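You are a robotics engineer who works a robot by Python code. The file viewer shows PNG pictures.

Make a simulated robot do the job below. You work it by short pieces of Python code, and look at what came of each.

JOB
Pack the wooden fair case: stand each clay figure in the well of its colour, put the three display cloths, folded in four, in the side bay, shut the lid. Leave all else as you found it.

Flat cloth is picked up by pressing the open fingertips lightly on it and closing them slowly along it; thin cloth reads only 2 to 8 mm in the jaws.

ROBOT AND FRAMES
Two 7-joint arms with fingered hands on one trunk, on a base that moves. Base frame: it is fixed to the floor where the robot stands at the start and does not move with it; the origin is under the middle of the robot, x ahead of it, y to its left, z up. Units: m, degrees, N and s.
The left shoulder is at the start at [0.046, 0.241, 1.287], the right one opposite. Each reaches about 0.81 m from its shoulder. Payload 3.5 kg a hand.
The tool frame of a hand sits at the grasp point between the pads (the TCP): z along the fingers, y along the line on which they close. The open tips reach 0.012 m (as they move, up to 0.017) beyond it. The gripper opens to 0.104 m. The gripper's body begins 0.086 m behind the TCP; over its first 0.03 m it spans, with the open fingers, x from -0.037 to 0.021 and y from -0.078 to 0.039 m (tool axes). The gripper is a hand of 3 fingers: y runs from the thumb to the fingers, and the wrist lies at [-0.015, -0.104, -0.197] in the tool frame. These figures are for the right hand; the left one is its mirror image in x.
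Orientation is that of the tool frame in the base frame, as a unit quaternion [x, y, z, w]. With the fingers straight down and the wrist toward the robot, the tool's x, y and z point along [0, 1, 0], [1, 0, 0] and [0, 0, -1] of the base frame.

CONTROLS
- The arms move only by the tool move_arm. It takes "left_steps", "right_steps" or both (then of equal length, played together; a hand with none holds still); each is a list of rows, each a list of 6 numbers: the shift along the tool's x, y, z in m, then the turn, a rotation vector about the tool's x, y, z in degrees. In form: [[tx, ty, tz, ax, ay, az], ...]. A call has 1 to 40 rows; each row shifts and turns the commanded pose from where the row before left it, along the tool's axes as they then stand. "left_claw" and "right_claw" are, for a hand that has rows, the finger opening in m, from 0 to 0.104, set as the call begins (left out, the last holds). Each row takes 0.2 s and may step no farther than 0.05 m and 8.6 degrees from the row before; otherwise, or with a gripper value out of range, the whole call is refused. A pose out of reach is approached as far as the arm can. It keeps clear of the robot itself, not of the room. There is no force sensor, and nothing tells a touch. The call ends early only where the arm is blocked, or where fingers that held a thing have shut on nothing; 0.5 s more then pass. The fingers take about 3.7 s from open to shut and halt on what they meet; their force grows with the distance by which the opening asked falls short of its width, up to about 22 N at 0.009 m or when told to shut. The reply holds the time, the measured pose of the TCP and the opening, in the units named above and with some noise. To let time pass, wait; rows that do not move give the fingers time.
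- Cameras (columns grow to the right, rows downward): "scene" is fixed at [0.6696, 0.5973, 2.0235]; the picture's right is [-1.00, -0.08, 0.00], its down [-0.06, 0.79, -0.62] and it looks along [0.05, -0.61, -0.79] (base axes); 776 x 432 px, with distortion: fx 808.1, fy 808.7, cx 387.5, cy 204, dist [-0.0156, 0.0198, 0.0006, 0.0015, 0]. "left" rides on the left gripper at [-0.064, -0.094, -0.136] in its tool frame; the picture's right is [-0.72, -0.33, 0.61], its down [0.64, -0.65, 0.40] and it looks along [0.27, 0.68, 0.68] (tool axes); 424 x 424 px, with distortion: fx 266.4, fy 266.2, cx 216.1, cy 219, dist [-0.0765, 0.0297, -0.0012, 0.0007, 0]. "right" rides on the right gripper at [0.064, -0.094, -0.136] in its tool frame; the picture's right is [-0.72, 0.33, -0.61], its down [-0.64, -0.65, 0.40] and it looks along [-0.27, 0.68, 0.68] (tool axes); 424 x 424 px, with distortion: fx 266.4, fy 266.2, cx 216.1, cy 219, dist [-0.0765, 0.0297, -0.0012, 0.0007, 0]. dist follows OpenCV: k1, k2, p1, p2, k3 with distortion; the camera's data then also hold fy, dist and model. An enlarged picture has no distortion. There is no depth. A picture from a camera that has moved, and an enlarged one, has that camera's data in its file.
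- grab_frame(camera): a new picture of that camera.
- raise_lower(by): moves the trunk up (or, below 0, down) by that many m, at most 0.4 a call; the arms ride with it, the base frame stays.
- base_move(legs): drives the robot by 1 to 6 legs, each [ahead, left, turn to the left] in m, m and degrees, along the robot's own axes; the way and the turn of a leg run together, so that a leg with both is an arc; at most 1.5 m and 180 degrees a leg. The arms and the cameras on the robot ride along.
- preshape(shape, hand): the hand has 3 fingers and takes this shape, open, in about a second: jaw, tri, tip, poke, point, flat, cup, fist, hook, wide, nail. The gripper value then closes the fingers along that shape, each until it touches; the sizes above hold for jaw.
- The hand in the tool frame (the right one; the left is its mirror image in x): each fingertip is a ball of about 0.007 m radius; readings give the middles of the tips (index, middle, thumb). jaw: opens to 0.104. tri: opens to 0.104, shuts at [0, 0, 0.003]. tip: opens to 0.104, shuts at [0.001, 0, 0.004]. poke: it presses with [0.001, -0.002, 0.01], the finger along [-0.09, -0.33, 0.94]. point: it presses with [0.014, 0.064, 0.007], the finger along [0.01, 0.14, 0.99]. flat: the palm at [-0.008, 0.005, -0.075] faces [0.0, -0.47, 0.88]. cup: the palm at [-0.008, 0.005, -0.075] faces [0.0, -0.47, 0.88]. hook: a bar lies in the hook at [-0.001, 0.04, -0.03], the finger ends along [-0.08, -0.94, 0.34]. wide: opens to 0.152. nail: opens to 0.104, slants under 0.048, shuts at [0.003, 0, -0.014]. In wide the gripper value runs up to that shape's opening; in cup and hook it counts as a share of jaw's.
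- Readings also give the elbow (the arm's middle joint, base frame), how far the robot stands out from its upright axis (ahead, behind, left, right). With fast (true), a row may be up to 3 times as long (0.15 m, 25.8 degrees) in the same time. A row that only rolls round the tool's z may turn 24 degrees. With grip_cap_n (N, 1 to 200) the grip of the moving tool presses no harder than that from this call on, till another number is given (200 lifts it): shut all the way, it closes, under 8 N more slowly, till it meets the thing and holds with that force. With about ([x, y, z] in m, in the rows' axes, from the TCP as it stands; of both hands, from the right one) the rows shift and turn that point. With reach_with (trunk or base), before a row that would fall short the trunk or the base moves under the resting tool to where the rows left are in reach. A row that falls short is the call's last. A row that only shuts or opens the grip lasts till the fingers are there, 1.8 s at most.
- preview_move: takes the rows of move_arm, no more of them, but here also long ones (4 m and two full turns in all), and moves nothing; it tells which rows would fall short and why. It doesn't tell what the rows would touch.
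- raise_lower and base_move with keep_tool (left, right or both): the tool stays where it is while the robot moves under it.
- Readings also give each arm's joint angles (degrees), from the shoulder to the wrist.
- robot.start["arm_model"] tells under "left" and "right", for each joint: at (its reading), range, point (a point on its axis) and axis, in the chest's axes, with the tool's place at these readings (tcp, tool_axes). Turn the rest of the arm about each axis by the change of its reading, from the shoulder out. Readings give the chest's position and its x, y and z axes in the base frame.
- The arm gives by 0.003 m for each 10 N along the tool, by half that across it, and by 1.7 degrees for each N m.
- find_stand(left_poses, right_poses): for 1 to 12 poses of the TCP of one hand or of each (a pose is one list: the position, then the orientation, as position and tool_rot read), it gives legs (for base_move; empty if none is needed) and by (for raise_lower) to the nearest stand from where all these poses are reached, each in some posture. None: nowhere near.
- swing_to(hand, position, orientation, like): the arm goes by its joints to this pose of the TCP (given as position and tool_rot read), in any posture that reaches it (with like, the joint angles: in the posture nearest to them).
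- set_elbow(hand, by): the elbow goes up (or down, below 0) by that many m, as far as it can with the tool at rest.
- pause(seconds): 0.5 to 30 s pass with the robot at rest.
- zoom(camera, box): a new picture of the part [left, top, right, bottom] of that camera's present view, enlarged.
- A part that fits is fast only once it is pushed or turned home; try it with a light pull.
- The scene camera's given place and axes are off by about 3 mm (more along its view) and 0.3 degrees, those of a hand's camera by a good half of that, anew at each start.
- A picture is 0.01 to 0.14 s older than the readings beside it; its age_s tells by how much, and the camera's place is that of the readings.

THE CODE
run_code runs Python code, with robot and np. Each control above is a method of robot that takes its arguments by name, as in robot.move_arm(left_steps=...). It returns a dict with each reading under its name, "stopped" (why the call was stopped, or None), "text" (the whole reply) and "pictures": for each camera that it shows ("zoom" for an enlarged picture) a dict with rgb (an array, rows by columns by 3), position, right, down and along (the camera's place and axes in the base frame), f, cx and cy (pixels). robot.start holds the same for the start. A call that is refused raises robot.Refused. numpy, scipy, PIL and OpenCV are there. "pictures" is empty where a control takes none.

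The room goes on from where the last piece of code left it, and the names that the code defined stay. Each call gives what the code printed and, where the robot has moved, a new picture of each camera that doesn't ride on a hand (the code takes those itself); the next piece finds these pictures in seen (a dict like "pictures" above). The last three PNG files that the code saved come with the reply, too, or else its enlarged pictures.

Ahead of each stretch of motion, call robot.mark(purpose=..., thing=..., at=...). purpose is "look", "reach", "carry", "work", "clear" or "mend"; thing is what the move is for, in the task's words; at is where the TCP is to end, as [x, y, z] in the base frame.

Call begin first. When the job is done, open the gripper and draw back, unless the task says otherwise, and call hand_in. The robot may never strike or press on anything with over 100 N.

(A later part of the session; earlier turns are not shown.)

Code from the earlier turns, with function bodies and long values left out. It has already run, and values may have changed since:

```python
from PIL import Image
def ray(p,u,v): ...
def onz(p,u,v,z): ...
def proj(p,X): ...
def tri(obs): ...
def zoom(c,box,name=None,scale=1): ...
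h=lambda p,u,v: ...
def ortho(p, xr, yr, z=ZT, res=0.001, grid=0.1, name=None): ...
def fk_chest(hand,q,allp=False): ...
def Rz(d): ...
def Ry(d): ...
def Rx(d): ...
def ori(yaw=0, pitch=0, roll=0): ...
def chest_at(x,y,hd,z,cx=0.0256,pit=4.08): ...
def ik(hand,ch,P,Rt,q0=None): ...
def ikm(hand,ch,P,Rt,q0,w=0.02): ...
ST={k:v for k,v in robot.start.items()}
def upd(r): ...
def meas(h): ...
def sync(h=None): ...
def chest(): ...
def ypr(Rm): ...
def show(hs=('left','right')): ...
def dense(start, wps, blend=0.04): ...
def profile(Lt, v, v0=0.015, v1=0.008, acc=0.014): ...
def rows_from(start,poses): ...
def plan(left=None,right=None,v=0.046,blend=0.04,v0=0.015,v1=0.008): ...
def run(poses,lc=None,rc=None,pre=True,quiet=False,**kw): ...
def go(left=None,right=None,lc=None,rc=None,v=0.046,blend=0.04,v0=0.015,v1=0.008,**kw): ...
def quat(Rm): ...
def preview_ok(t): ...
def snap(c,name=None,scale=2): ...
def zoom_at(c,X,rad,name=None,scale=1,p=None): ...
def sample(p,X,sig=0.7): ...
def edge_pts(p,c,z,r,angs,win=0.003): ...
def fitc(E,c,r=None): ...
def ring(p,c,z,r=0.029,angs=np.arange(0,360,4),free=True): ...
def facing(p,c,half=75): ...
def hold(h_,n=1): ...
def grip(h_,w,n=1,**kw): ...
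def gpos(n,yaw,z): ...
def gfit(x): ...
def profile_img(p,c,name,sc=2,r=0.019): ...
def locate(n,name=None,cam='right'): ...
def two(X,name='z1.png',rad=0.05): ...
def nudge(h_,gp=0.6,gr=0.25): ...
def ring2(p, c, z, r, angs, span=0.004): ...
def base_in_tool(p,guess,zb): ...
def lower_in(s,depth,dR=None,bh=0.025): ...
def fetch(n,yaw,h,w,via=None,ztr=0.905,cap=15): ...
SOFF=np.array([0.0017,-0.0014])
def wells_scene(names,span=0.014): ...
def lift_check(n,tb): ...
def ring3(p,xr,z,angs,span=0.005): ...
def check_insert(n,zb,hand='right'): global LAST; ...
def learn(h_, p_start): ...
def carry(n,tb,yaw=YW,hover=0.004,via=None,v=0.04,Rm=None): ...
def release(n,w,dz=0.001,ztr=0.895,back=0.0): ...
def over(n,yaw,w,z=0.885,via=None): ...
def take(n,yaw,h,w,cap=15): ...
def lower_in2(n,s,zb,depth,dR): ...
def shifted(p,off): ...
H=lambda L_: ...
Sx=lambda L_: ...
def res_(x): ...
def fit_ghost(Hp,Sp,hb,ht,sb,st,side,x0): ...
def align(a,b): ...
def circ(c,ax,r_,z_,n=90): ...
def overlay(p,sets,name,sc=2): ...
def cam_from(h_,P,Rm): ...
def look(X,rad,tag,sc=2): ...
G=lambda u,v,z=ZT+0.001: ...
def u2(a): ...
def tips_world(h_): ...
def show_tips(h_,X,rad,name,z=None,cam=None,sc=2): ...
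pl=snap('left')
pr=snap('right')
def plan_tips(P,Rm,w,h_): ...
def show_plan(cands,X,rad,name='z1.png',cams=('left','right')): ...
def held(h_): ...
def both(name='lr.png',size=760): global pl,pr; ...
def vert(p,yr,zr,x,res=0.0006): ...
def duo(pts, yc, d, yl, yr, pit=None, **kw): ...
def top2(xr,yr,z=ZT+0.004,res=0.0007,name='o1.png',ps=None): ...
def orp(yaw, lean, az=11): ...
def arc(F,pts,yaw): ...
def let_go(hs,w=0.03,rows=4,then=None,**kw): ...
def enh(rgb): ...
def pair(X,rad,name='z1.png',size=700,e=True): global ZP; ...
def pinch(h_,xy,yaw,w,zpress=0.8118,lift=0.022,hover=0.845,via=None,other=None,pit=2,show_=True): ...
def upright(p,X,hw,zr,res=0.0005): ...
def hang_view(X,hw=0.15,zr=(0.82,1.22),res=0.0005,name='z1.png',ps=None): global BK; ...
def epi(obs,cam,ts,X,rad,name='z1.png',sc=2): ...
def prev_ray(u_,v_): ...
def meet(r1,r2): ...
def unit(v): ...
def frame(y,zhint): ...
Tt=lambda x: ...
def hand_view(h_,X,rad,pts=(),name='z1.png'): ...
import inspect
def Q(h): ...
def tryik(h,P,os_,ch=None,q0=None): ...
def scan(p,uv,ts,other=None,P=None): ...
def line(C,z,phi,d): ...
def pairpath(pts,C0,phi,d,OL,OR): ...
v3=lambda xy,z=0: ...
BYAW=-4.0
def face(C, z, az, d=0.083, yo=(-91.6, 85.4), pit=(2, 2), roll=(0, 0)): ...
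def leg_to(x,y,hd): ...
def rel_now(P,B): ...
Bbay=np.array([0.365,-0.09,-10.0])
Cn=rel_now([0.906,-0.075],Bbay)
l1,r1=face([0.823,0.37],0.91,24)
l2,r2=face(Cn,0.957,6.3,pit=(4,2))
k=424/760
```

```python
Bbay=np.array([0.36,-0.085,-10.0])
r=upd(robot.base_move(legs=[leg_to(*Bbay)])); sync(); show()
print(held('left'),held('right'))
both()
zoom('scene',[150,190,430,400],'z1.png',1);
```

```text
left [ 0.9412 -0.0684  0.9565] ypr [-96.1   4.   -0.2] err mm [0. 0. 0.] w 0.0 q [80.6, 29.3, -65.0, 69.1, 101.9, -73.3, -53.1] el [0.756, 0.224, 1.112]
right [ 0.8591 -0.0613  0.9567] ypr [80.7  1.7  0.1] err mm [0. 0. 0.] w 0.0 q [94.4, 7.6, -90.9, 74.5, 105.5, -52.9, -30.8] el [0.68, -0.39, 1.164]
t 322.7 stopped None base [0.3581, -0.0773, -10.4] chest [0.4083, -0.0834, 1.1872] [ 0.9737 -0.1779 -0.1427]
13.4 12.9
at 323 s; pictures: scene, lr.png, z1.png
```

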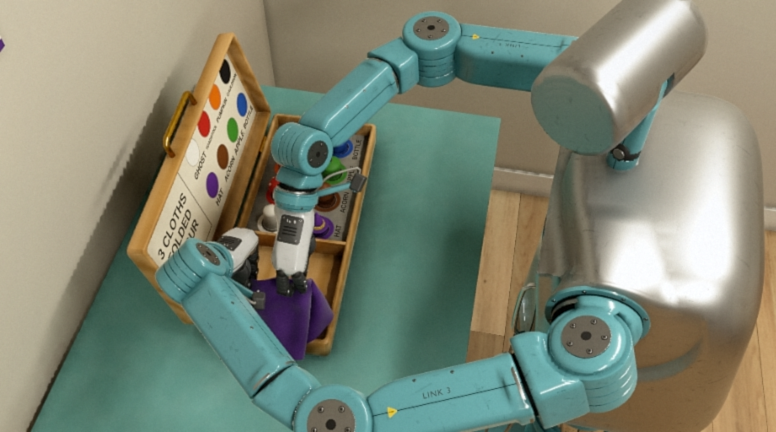

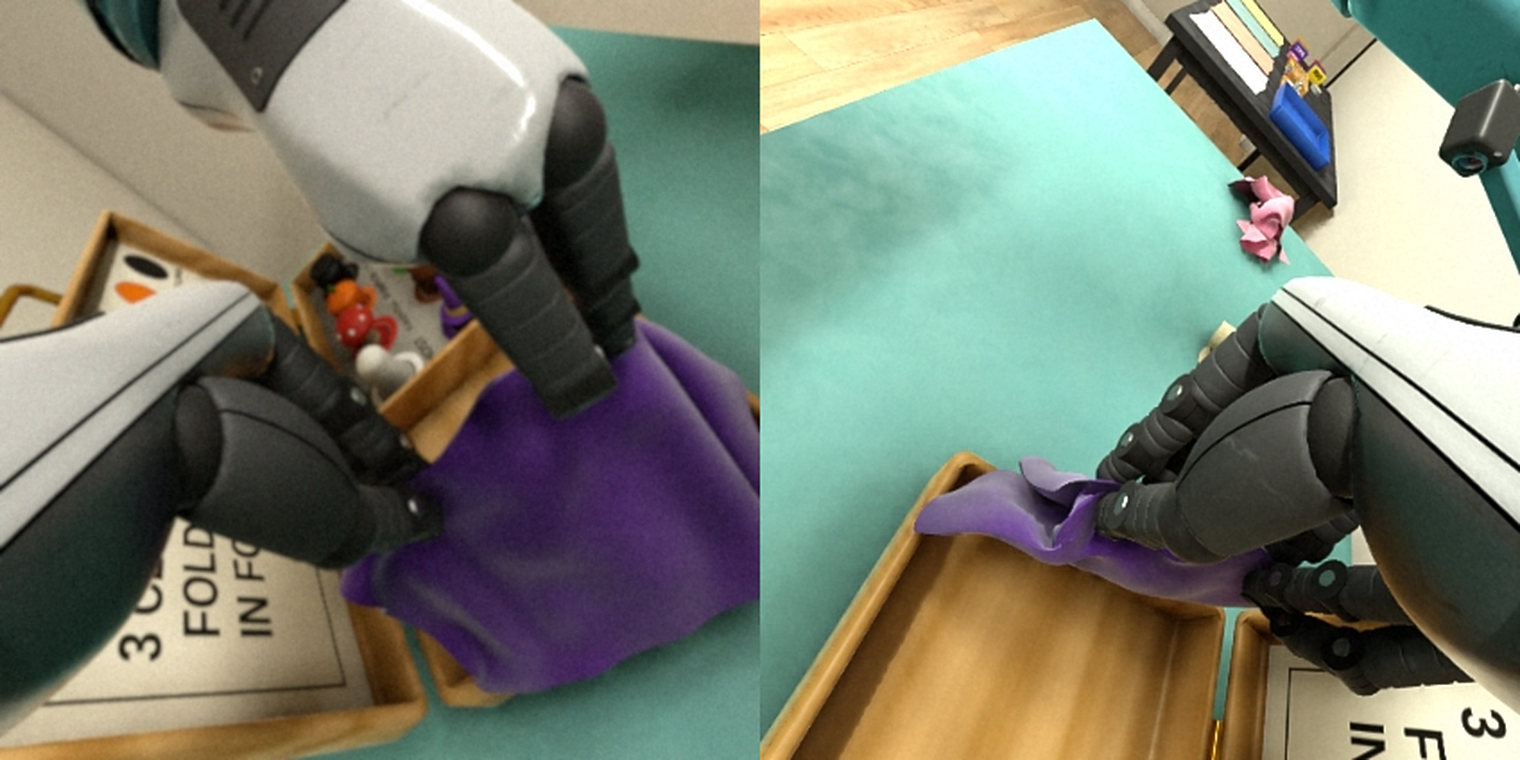

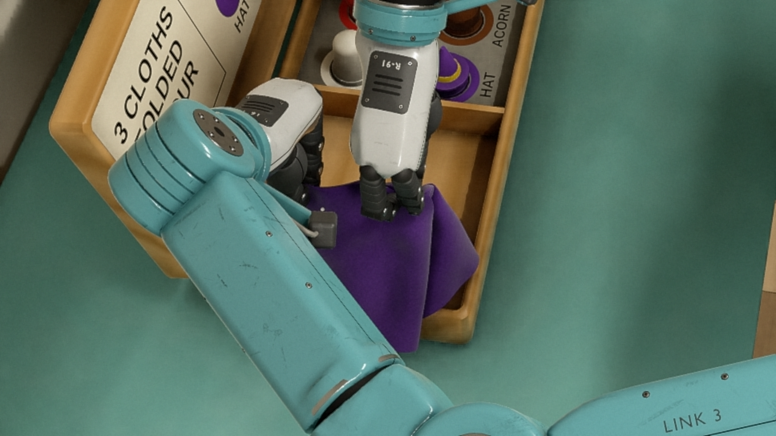

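```python
W=[face([0.909,-0.115],0.928,BYAW,pit=(5,2)),face([0.906,-0.165],0.905,BYAW,pit=(6,2))]
go(left=[w[0] for w in W],right=[w[1] for w in W],v=0.016,v0=0.008,v1=0.008)
print(held('left'),held('right'))
both()
zoom('scene',[170,200,400,380],'z1.png',1);
```

```text
left [ 0.9471 -0.1688  0.9046] ypr [-95.6   5.9  -0.2] err mm [-0.3 -0.9 -0.4] w 0.0 q [78.4, 11.7, -66.2, 50.9, 98.0, -66.3, -57.6] el [0.76, 0.132, 1.093]
right [ 0.8647 -0.1621  0.9045] ypr [81.2  1.7  0. ] err mm [ 0.1  0.  -0.5] w 0.0 q [87.7, 20.8, -90.1, 77.5, 107.3, -53.7, -44.3] el [0.653, -0.456, 1.131]
t 325.9 stopped None base [0.3582, -0.0778, -10.4] chest [0.4085, -0.0845, 1.1872] [ 0.9736 -0.178  -0.1429]
13.4 12.9
at 326 s; pictures: scene, lr.png, z1.png
```

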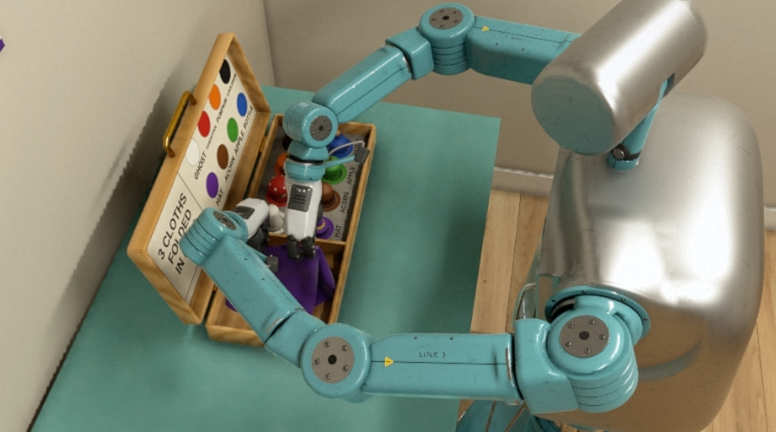

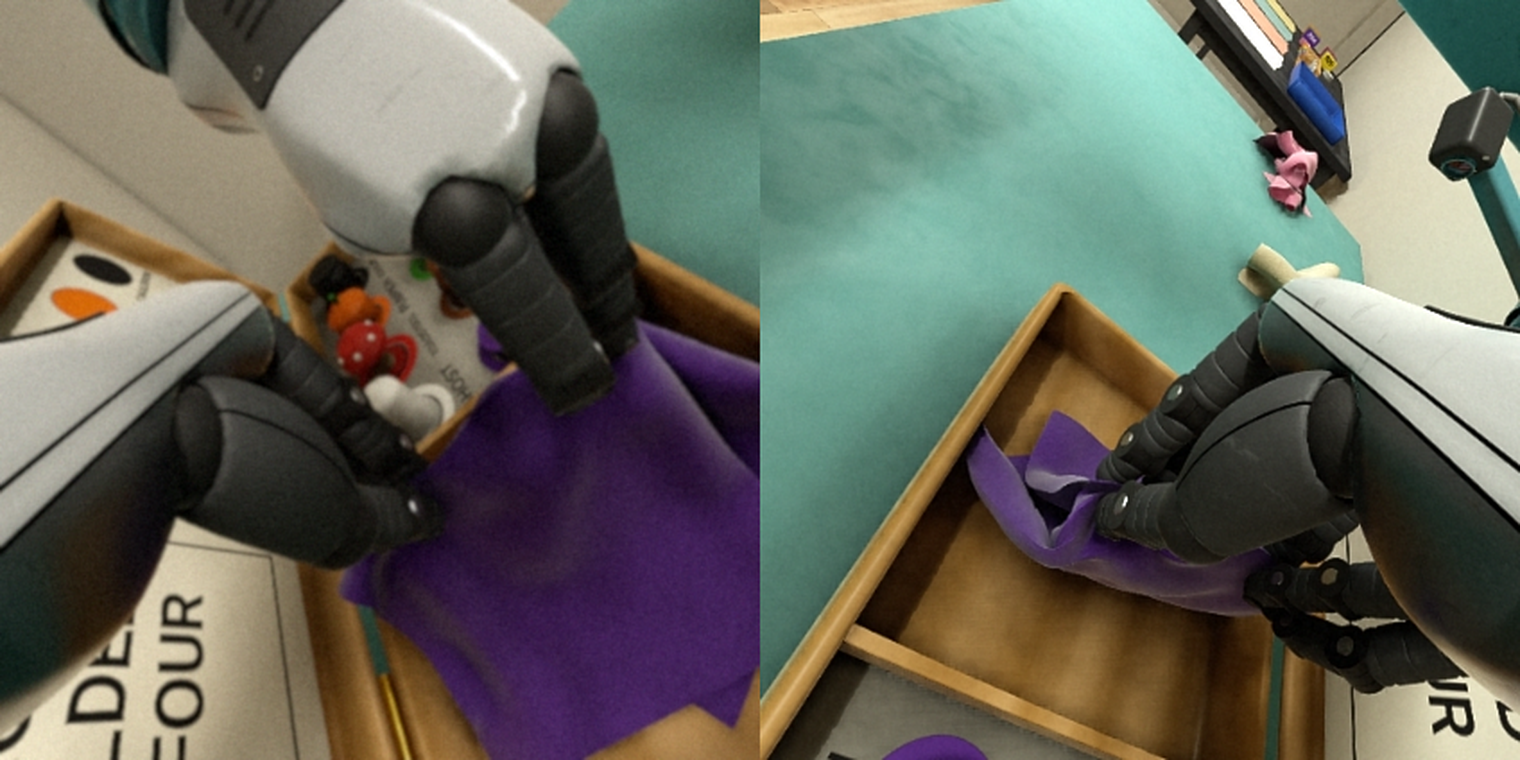

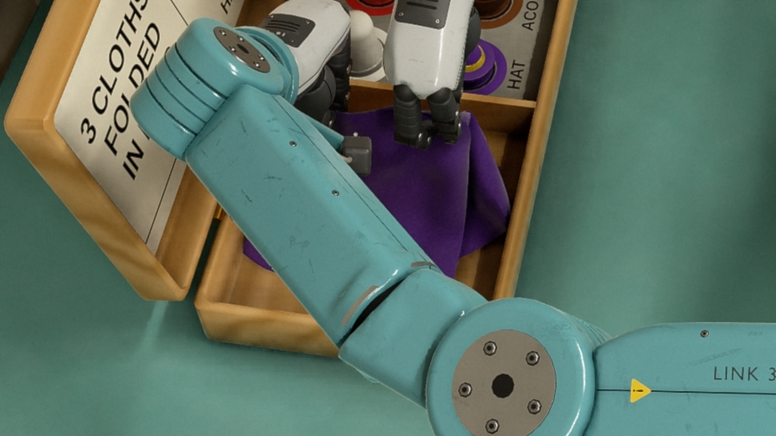

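```python
za=zoom('right',[90,200,300,380]); zb=zoom('left',[180,180,424,424])
Image.fromarray(enh(za['rgb'])).resize((za['rgb'].shape[1]*2,za['rgb'].shape[0]*2),Image.LANCZOS).save('z1.png')
Image.fromarray(enh(zb['rgb'])).resize((848,848),Image.LANCZOS).save('z2.png')
top2((0.79,1.04),(-0.26,-0.01),0.808,0.0004,ps=[pl,pr])
```

```text
at 326 s; pictures: z1.png, z2.png, o1.png
```

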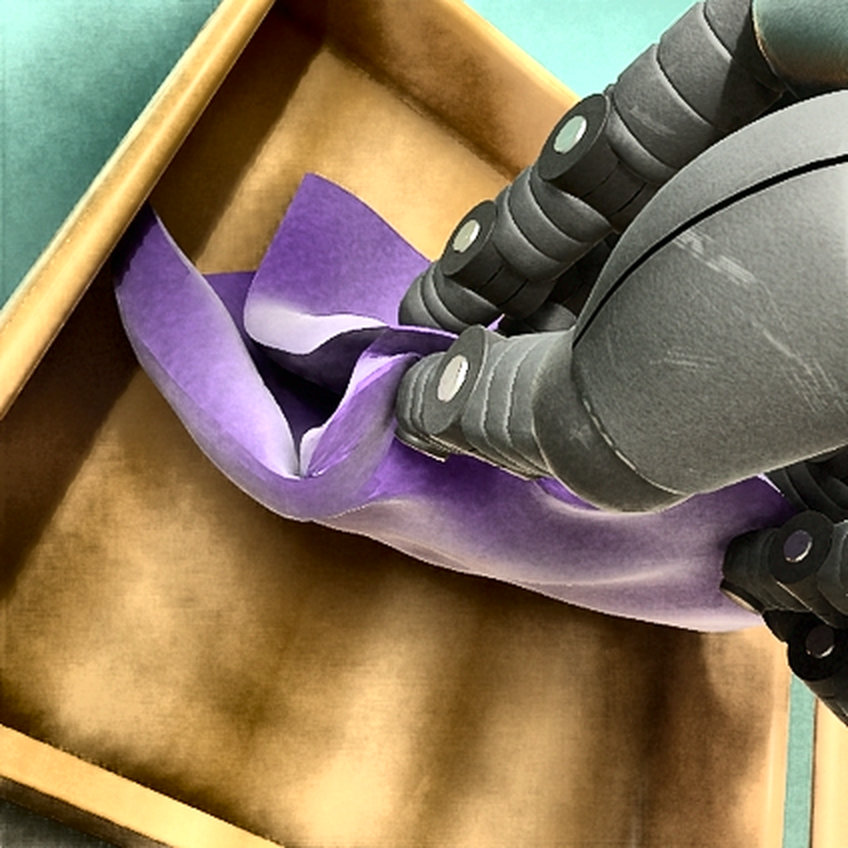

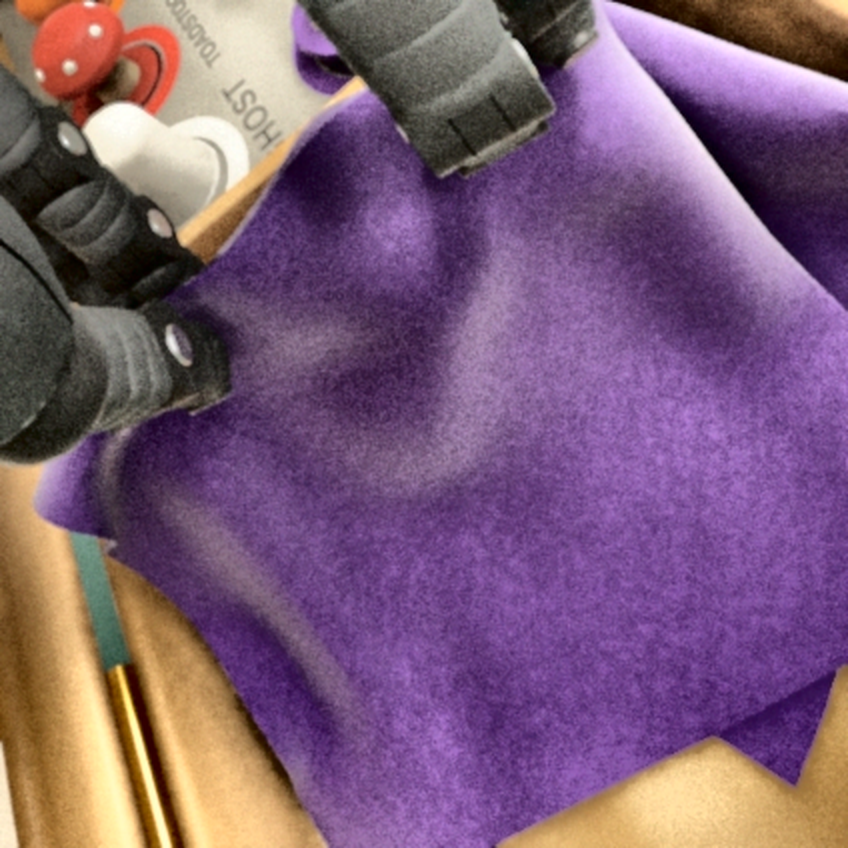

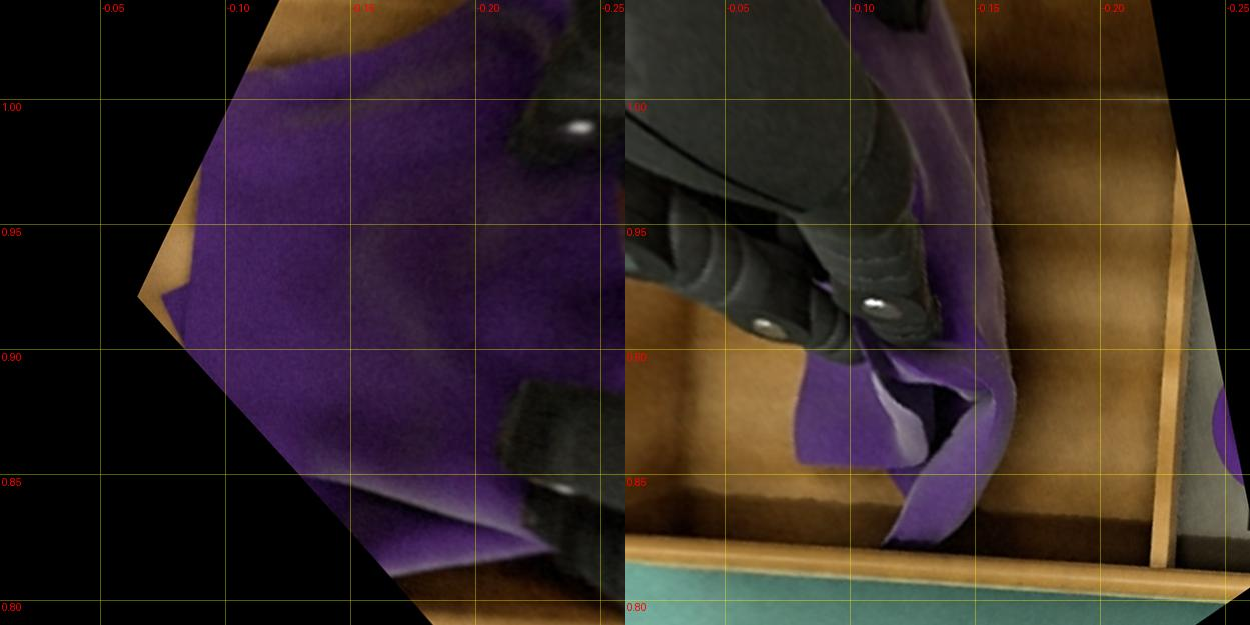

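```python
robot.mark(purpose='mend',thing='purple display cloth',at=[0.92,0.06,1.0])
W=[face([0.906,-0.135],0.955,BYAW,pit=(5,2)),face([0.90,-0.09],1.008,BYAW,pit=(4,2)),face([0.872,0.08],1.0,BYAW,pit=(3,4))]
go(left=[w[0] for w in W],right=[w[1] for w in W],v=0.025,v0=0.008,v1=0.01)
print(held('left'),held('right'))
both()
zoom('scene',[150,230,400,432],'z1.png',1);
```

```text
left [0.9132 0.0756 1.0002] ypr [-95.8   3.1   0. ] err mm [-0.2 -1.5  0.2] w 0.0 q [78.5, 51.8, -58.1, 83.9, 109.5, -82.1, -56.5] el [0.707, 0.331, 1.129]
right [0.83   0.0828 1.0002] ypr [81.6  4.  -0. ] err mm [-0.6 -0.1  0.2] w 0.0 q [98.5, -14.2, -89.1, 61.2, 103.5, -51.9, -21.3] el [0.684, -0.276, 1.186]
t 329.1 stopped None base [0.3582, -0.0778, -10.4] chest [0.4086, -0.0847, 1.187] [ 0.9736 -0.1781 -0.1431]
13.4 12.9
at 330 s; pictures: scene, lr.png, z1.png
```

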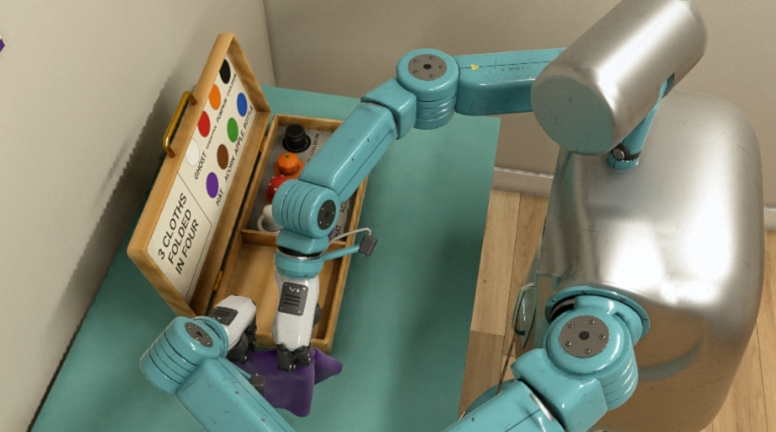

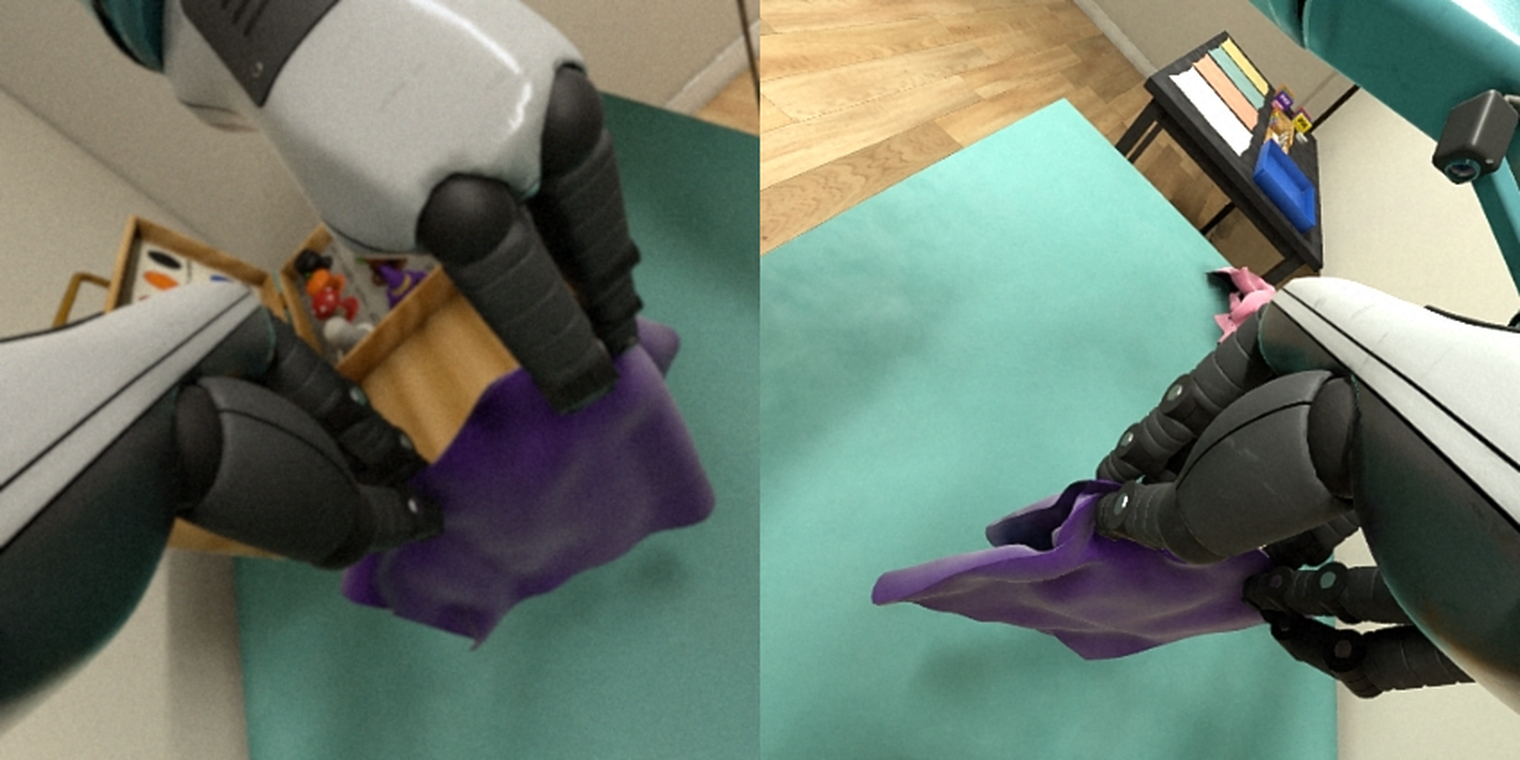

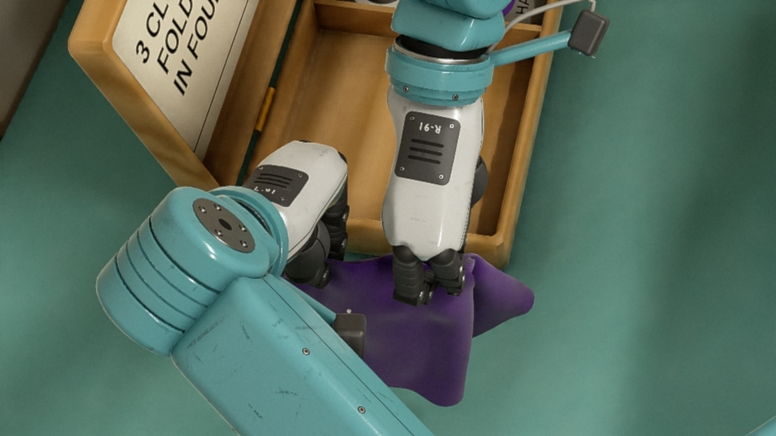

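```python
pz=shifted(zoom('scene',[220,320,370,425],'z1.png',2),SOFF); print(pz['rgb'].shape)
pz0=shifted(zoom('scene',[150,230,400,432]),SOFF)
print('lead near',tri([(pr,113*k,590*k),(pl,680*k,340*k),(pz0,533,297)]))
print('trail near',tri([(pr,227*k,530*k),(pl,708*k,515*k),(pz0,452,403)]))
for z in (0.85,0.86,0.87): print(z,onz(pr,330*k,659*k,z),onz(pl,472*k,650*k,z))
za=zoom('right',[50,220,230,400]); Image.fromarray(enh(za['rgb'])).resize((848,848),Image.LANCZOS).save('z2.png')
```

```text
(436, 776, 3)
lead near (array([0.7825, 0.0429, 0.8945]), [0.001, 0.001, 0.0013])
trail near (array([0.8336, 0.1057, 0.8513]), [0.0051, 0.0044, 0.0017])
0.85 [0.9214 0.0633 0.85  ] [0.9884 0.0793 0.85  ]
0.86 [0.9153 0.0606 0.86  ] [0.9838 0.083  0.86  ]
0.87 [0.9092 0.058  0.87  ] [0.9792 0.0866 0.87  ]
at 330 s; pictures: z1.png, z2.png
```

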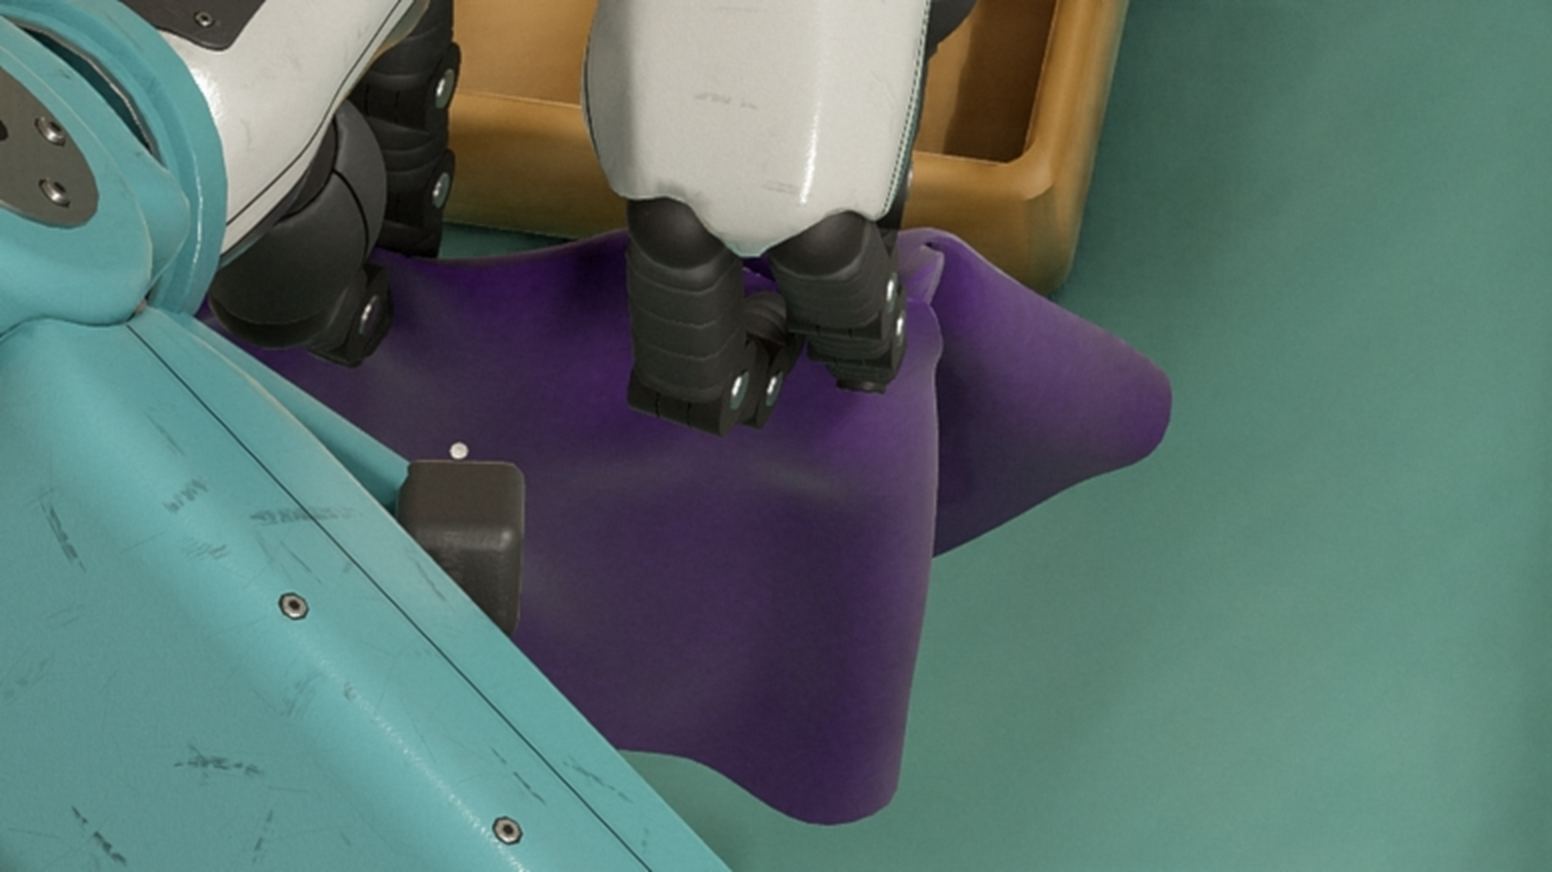

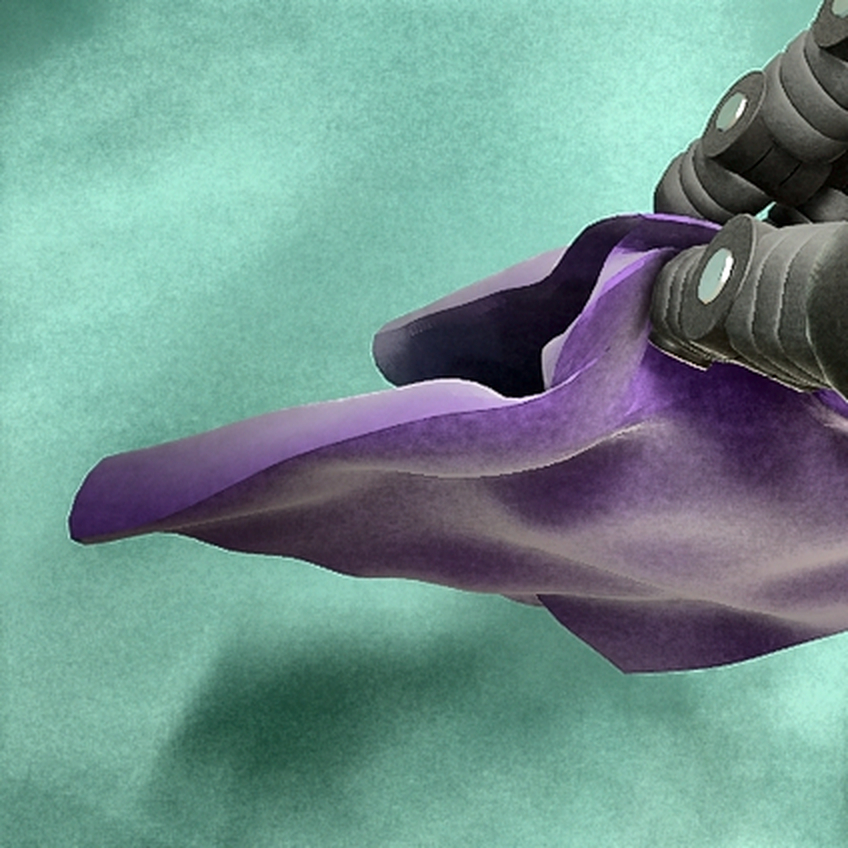

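```python
def face2(C,z,az,dz=0,**kw):
    l,r=face(C,z,az,**kw); l[0][2]+=dz/2; r[0][2]-=dz/2; return l,r
def gof(W,**kw):
    r=go(left=[w[0] for w in W],right=[w[1] for w in W],**kw); print('held',held('left'),held('right')); return r
l,r=face2([0.80,0.16],0.96,BYAW,0.015); tryik('left',l[0],[l[1]]); tryik('right',r[0],[r[1]])
l,r=face2([0.80,0.15],0.815,BYAW,0.0); tryik('left',l[0],[l[1]]); tryik('right',r[0],[r[1]])
l,r=face2([0.77,0.15],0.815,BYAW,0.0); tryik('left',l[0],[l[1]]); tryik('right',r[0],[r[1]])
```

```text
l [0.841 0.157 0.967] [-95.6   2.    0. ] [ 69.  73. -58. 101. 117. -75. -63.] e 0.0 m 40 el [0.63 0.41 1.14]
r [0.759 0.163 0.952] [81.4  2.   0. ] [ 90. -22. -90.  68.  83. -48.  -2.] e 0.0135 m 1 el [ 0.67 -0.24  1.15]
l [0.841 0.147 0.815] [-95.6   2.    0. ] [ 53.  65. -63.  91. 111. -61. -76.] e 0.0 m 53 el [0.63 0.39 1.09]
r [0.759 0.153 0.815] [81.4  2.   0. ] [ 67. -22. -90.  58.  67. -44. -14.] e 0.0132 m 1 el [ 0.64 -0.23  1.04]
l [0.811 0.147 0.815] [-95.6   2.    0. ] [ 52.  70. -66.  99. 111. -56. -74.] e 0.0 m 45 el [0.62 0.4  1.1 ]
r [0.729 0.153 0.815] [81.4  2.   0. ] [ 65. -22. -90.  63.  62. -48.  -8.] e 0.005 m 1 el [ 0.63 -0.23  1.04]
at 330 s; pictures: none, as the robot has not moved
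```

```python
for C in ([0.84,0.12],[0.80,0.12],[0.77,0.11],[0.76,0.08]):
  for z in (0.96,0.815):
    l,r=face2(C,z,BYAW,0.0,pit=(2,6 if z>0.9 else 2)); tryik('right',r[0],[r[1]])
```

```text
r [0.799 0.123 0.96 ] [81.4  6.   0. ] [ 92. -18. -90.  64.  94. -47. -14.] e 0.0 m 5 el [ 0.68 -0.26  1.15]
r [0.799 0.123 0.815] [81.4  2.   0. ] [ 71. -22. -90.  50.  79. -44. -25.] e 0.0074 m 1 el [ 0.64 -0.23  1.06]
r [0.759 0.123 0.96 ] [81.4  6.   0. ] [ 92. -15. -91.  76.  84. -46.  -1.] e 0.0 m 8 el [ 0.68 -0.27  1.15]
r [0.759 0.123 0.815] [81.4  2.   0. ] [ 70. -20. -92.  60.  71. -46. -14.] e 0.0 m 3 el [ 0.64 -0.24  1.05]
r [0.729 0.113 0.96 ] [81.4  6.   0. ] [ 91. -12. -91.  86.  77. -48.   8.] e 0.0 m 11 el [ 0.68 -0.29  1.15]
r [0.729 0.113 0.815] [81.4  2.   0. ] [ 68. -15. -92.  72.  63. -48.  -5.] e 0.0 m 8 el [ 0.64 -0.26  1.04]
r [0.719 0.083 0.96 ] [81.4  6.   0. ] [ 91.  -6. -91.  95.  75. -48.  11.] e 0.0 m 17 el [ 0.69 -0.32  1.15]
r [0.719 0.083 0.815] [81.4  2.   0. ] [ 68.  -8. -92.  81.  61. -49.  -1.] e 0.0 m 15 el [ 0.65 -0.3   1.03]
at 330 s; pictures: none, as the robot has not moved
```

```python
robot.mark(purpose='mend',thing='purple display cloth',at=[0.77,0.06,0.83])
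gof([face2([0.76,0.08],0.985,BYAW,0.01),face2([0.732,0.076],0.962,BYAW,0.015)],v=0.025,v1=0.01,quiet=True)
gof([face2([0.73,0.056],0.94,BYAW,0.015),face2([0.73,0.062],0.91,BYAW,0.012)],v=0.01,v0=0.008,v1=0.008,blend=0.01)
both()
zoom('scene',[260,270,480,432],'z1.png',1);
```

```text
held 13.8 12.9
left [0.7707 0.0579 0.9161] ypr [-95.7   1.9   0.1] err mm [-0.7 -1.2  0.1] w 0.0 q [62.0, 68.6, -63.4, 121.4, 100.6, -59.3, -42.5] el [0.634, 0.3951, 1.116]
right [0.689  0.0649 0.904 ] ypr [81.6  2.1 -0.3] err mm [0.4 0.  0. ] w 0.0 q [81.4, -4.0, -92.3, 99.4, 64.1, -53.5, 14.4] el [0.675, -0.327, 1.098]
t 334.4 stopped None base [0.3582, -0.0778, -10.4] chest [0.4082, -0.0846, 1.1877] [ 0.9737 -0.178  -0.1424]
held 13.8 12.9
at 335 s; pictures: scene, lr.png, z1.png
```

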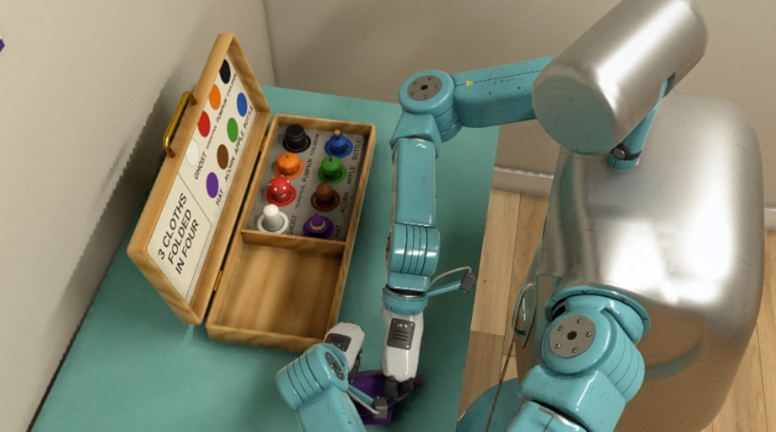

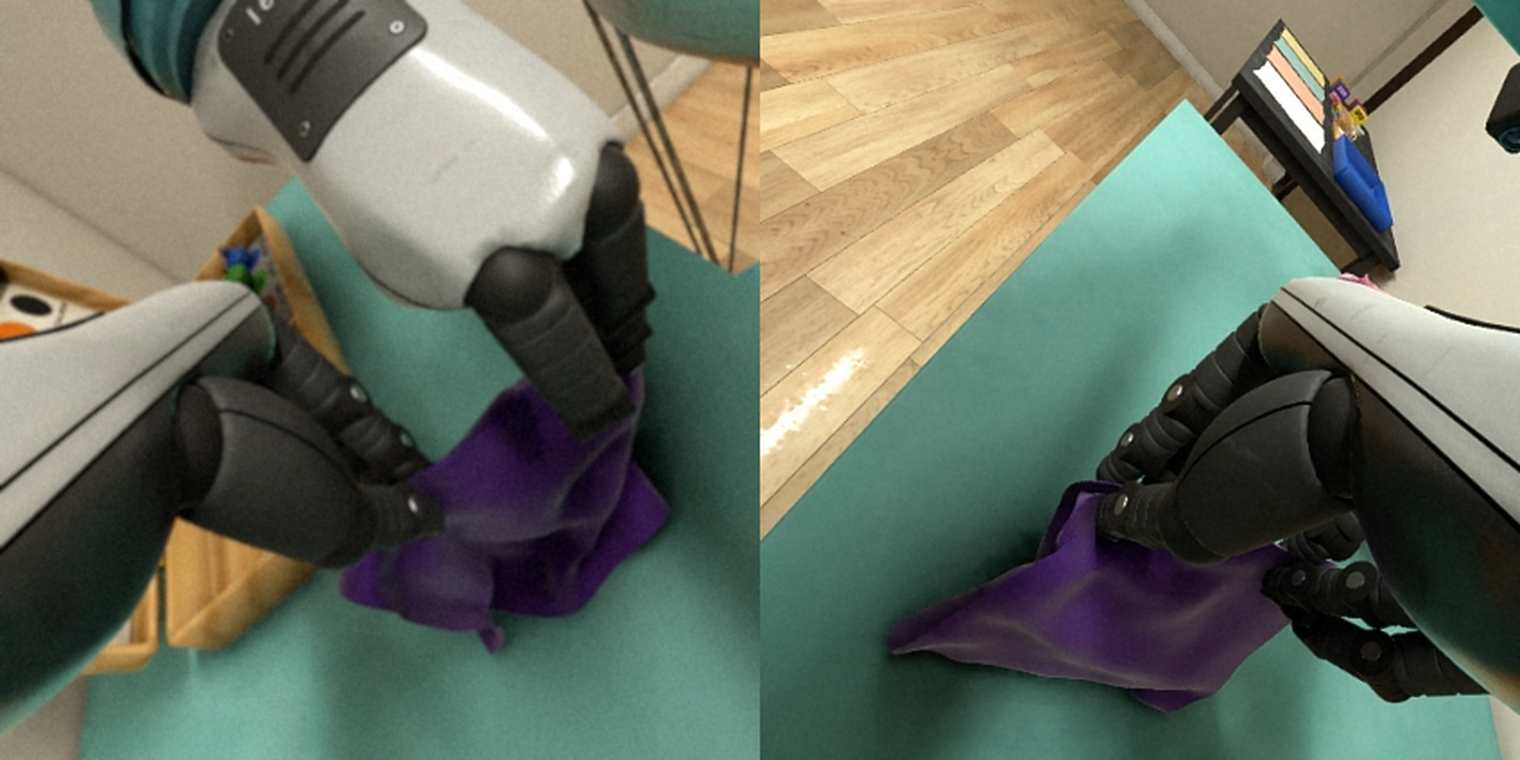

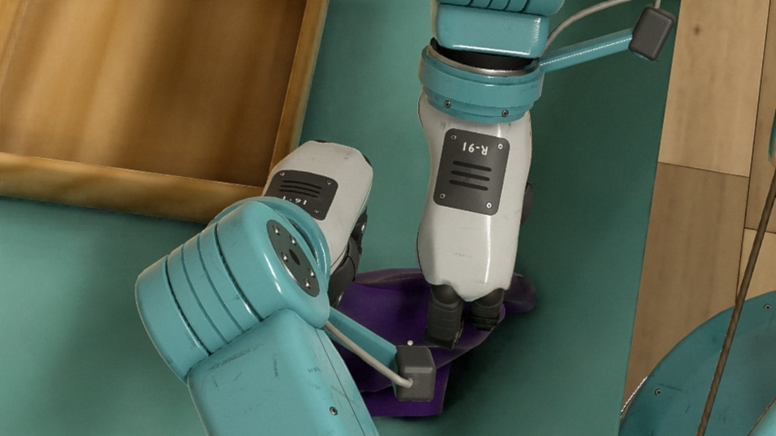

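```python
za=zoom('right',[60,230,310,420]); zb=zoom('left',[180,190,390,400])
Image.fromarray(enh(za['rgb'])).resize((848,848),Image.LANCZOS).save('z1.png')
Image.fromarray(enh(zb['rgb'])).resize((848,848),Image.LANCZOS).save('z2.png')
top2((0.6,0.88),(-0.08,0.18),0.803,0.0004,ps=[pl,pr])
```

```text
at 335 s; pictures: z1.png, z2.png, o1.png
```

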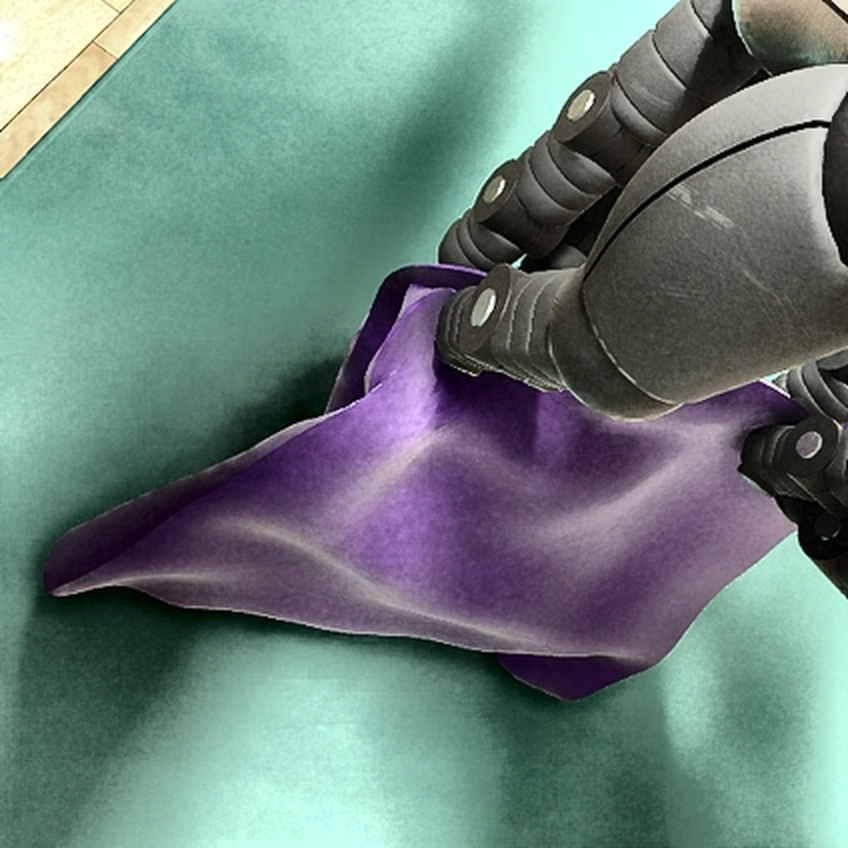

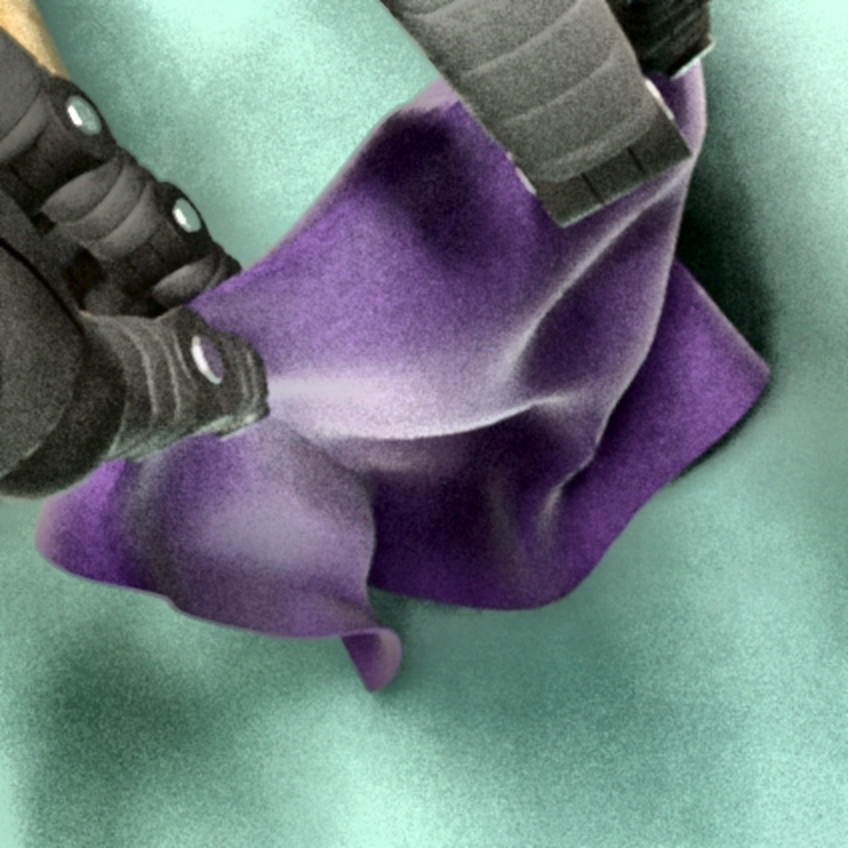

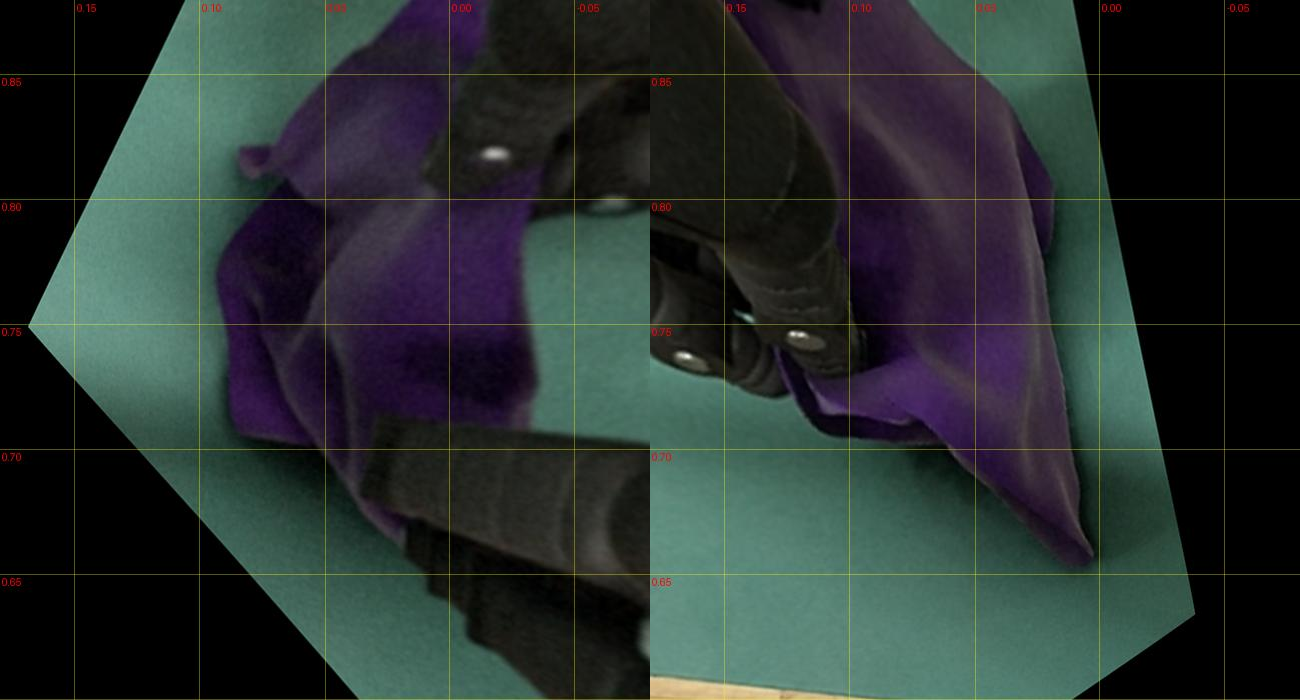

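```python
gof([face2([0.727,0.02],0.897,BYAW,0.008),face2([0.72,-0.03],0.868,BYAW,0.003),face2([0.716,-0.068],0.842,BYAW,0.0)],v=0.016,v0=0.008,v1=0.008)
both()
pz=shifted(zoom('scene',[260,250,480,432],'z1.png',1),SOFF)
top2((0.58,0.88),(-0.16,0.18),0.804,0.0005,ps=[pz,pl,pr])
```

```text
left [ 0.7565 -0.072   0.8417] ypr [-95.7   2.   -0. ] err mm [-0.9 -1.1 -0.3] w 0.0 q [59.9, 44.2, -73.2, 114.4, 76.0, -54.4, -24.1] el [0.692, 0.302, 1.045]
right [ 0.6745 -0.0649  0.8412] ypr [81.6  2.1 -0.2] err mm [-0.1  0.2 -0.8] w 0.0 q [76.4, 20.8, -98.7, 116.1, 58.8, -46.0, 8.4] el [0.635, -0.452, 1.072]
t 337.2 stopped None base [0.3582, -0.0778, -10.4] chest [0.4084, -0.0845, 1.1876] [ 0.9736 -0.178  -0.1426]
held 13.8 12.9
at 337 s; pictures: scene, lr.png, z1.png
```

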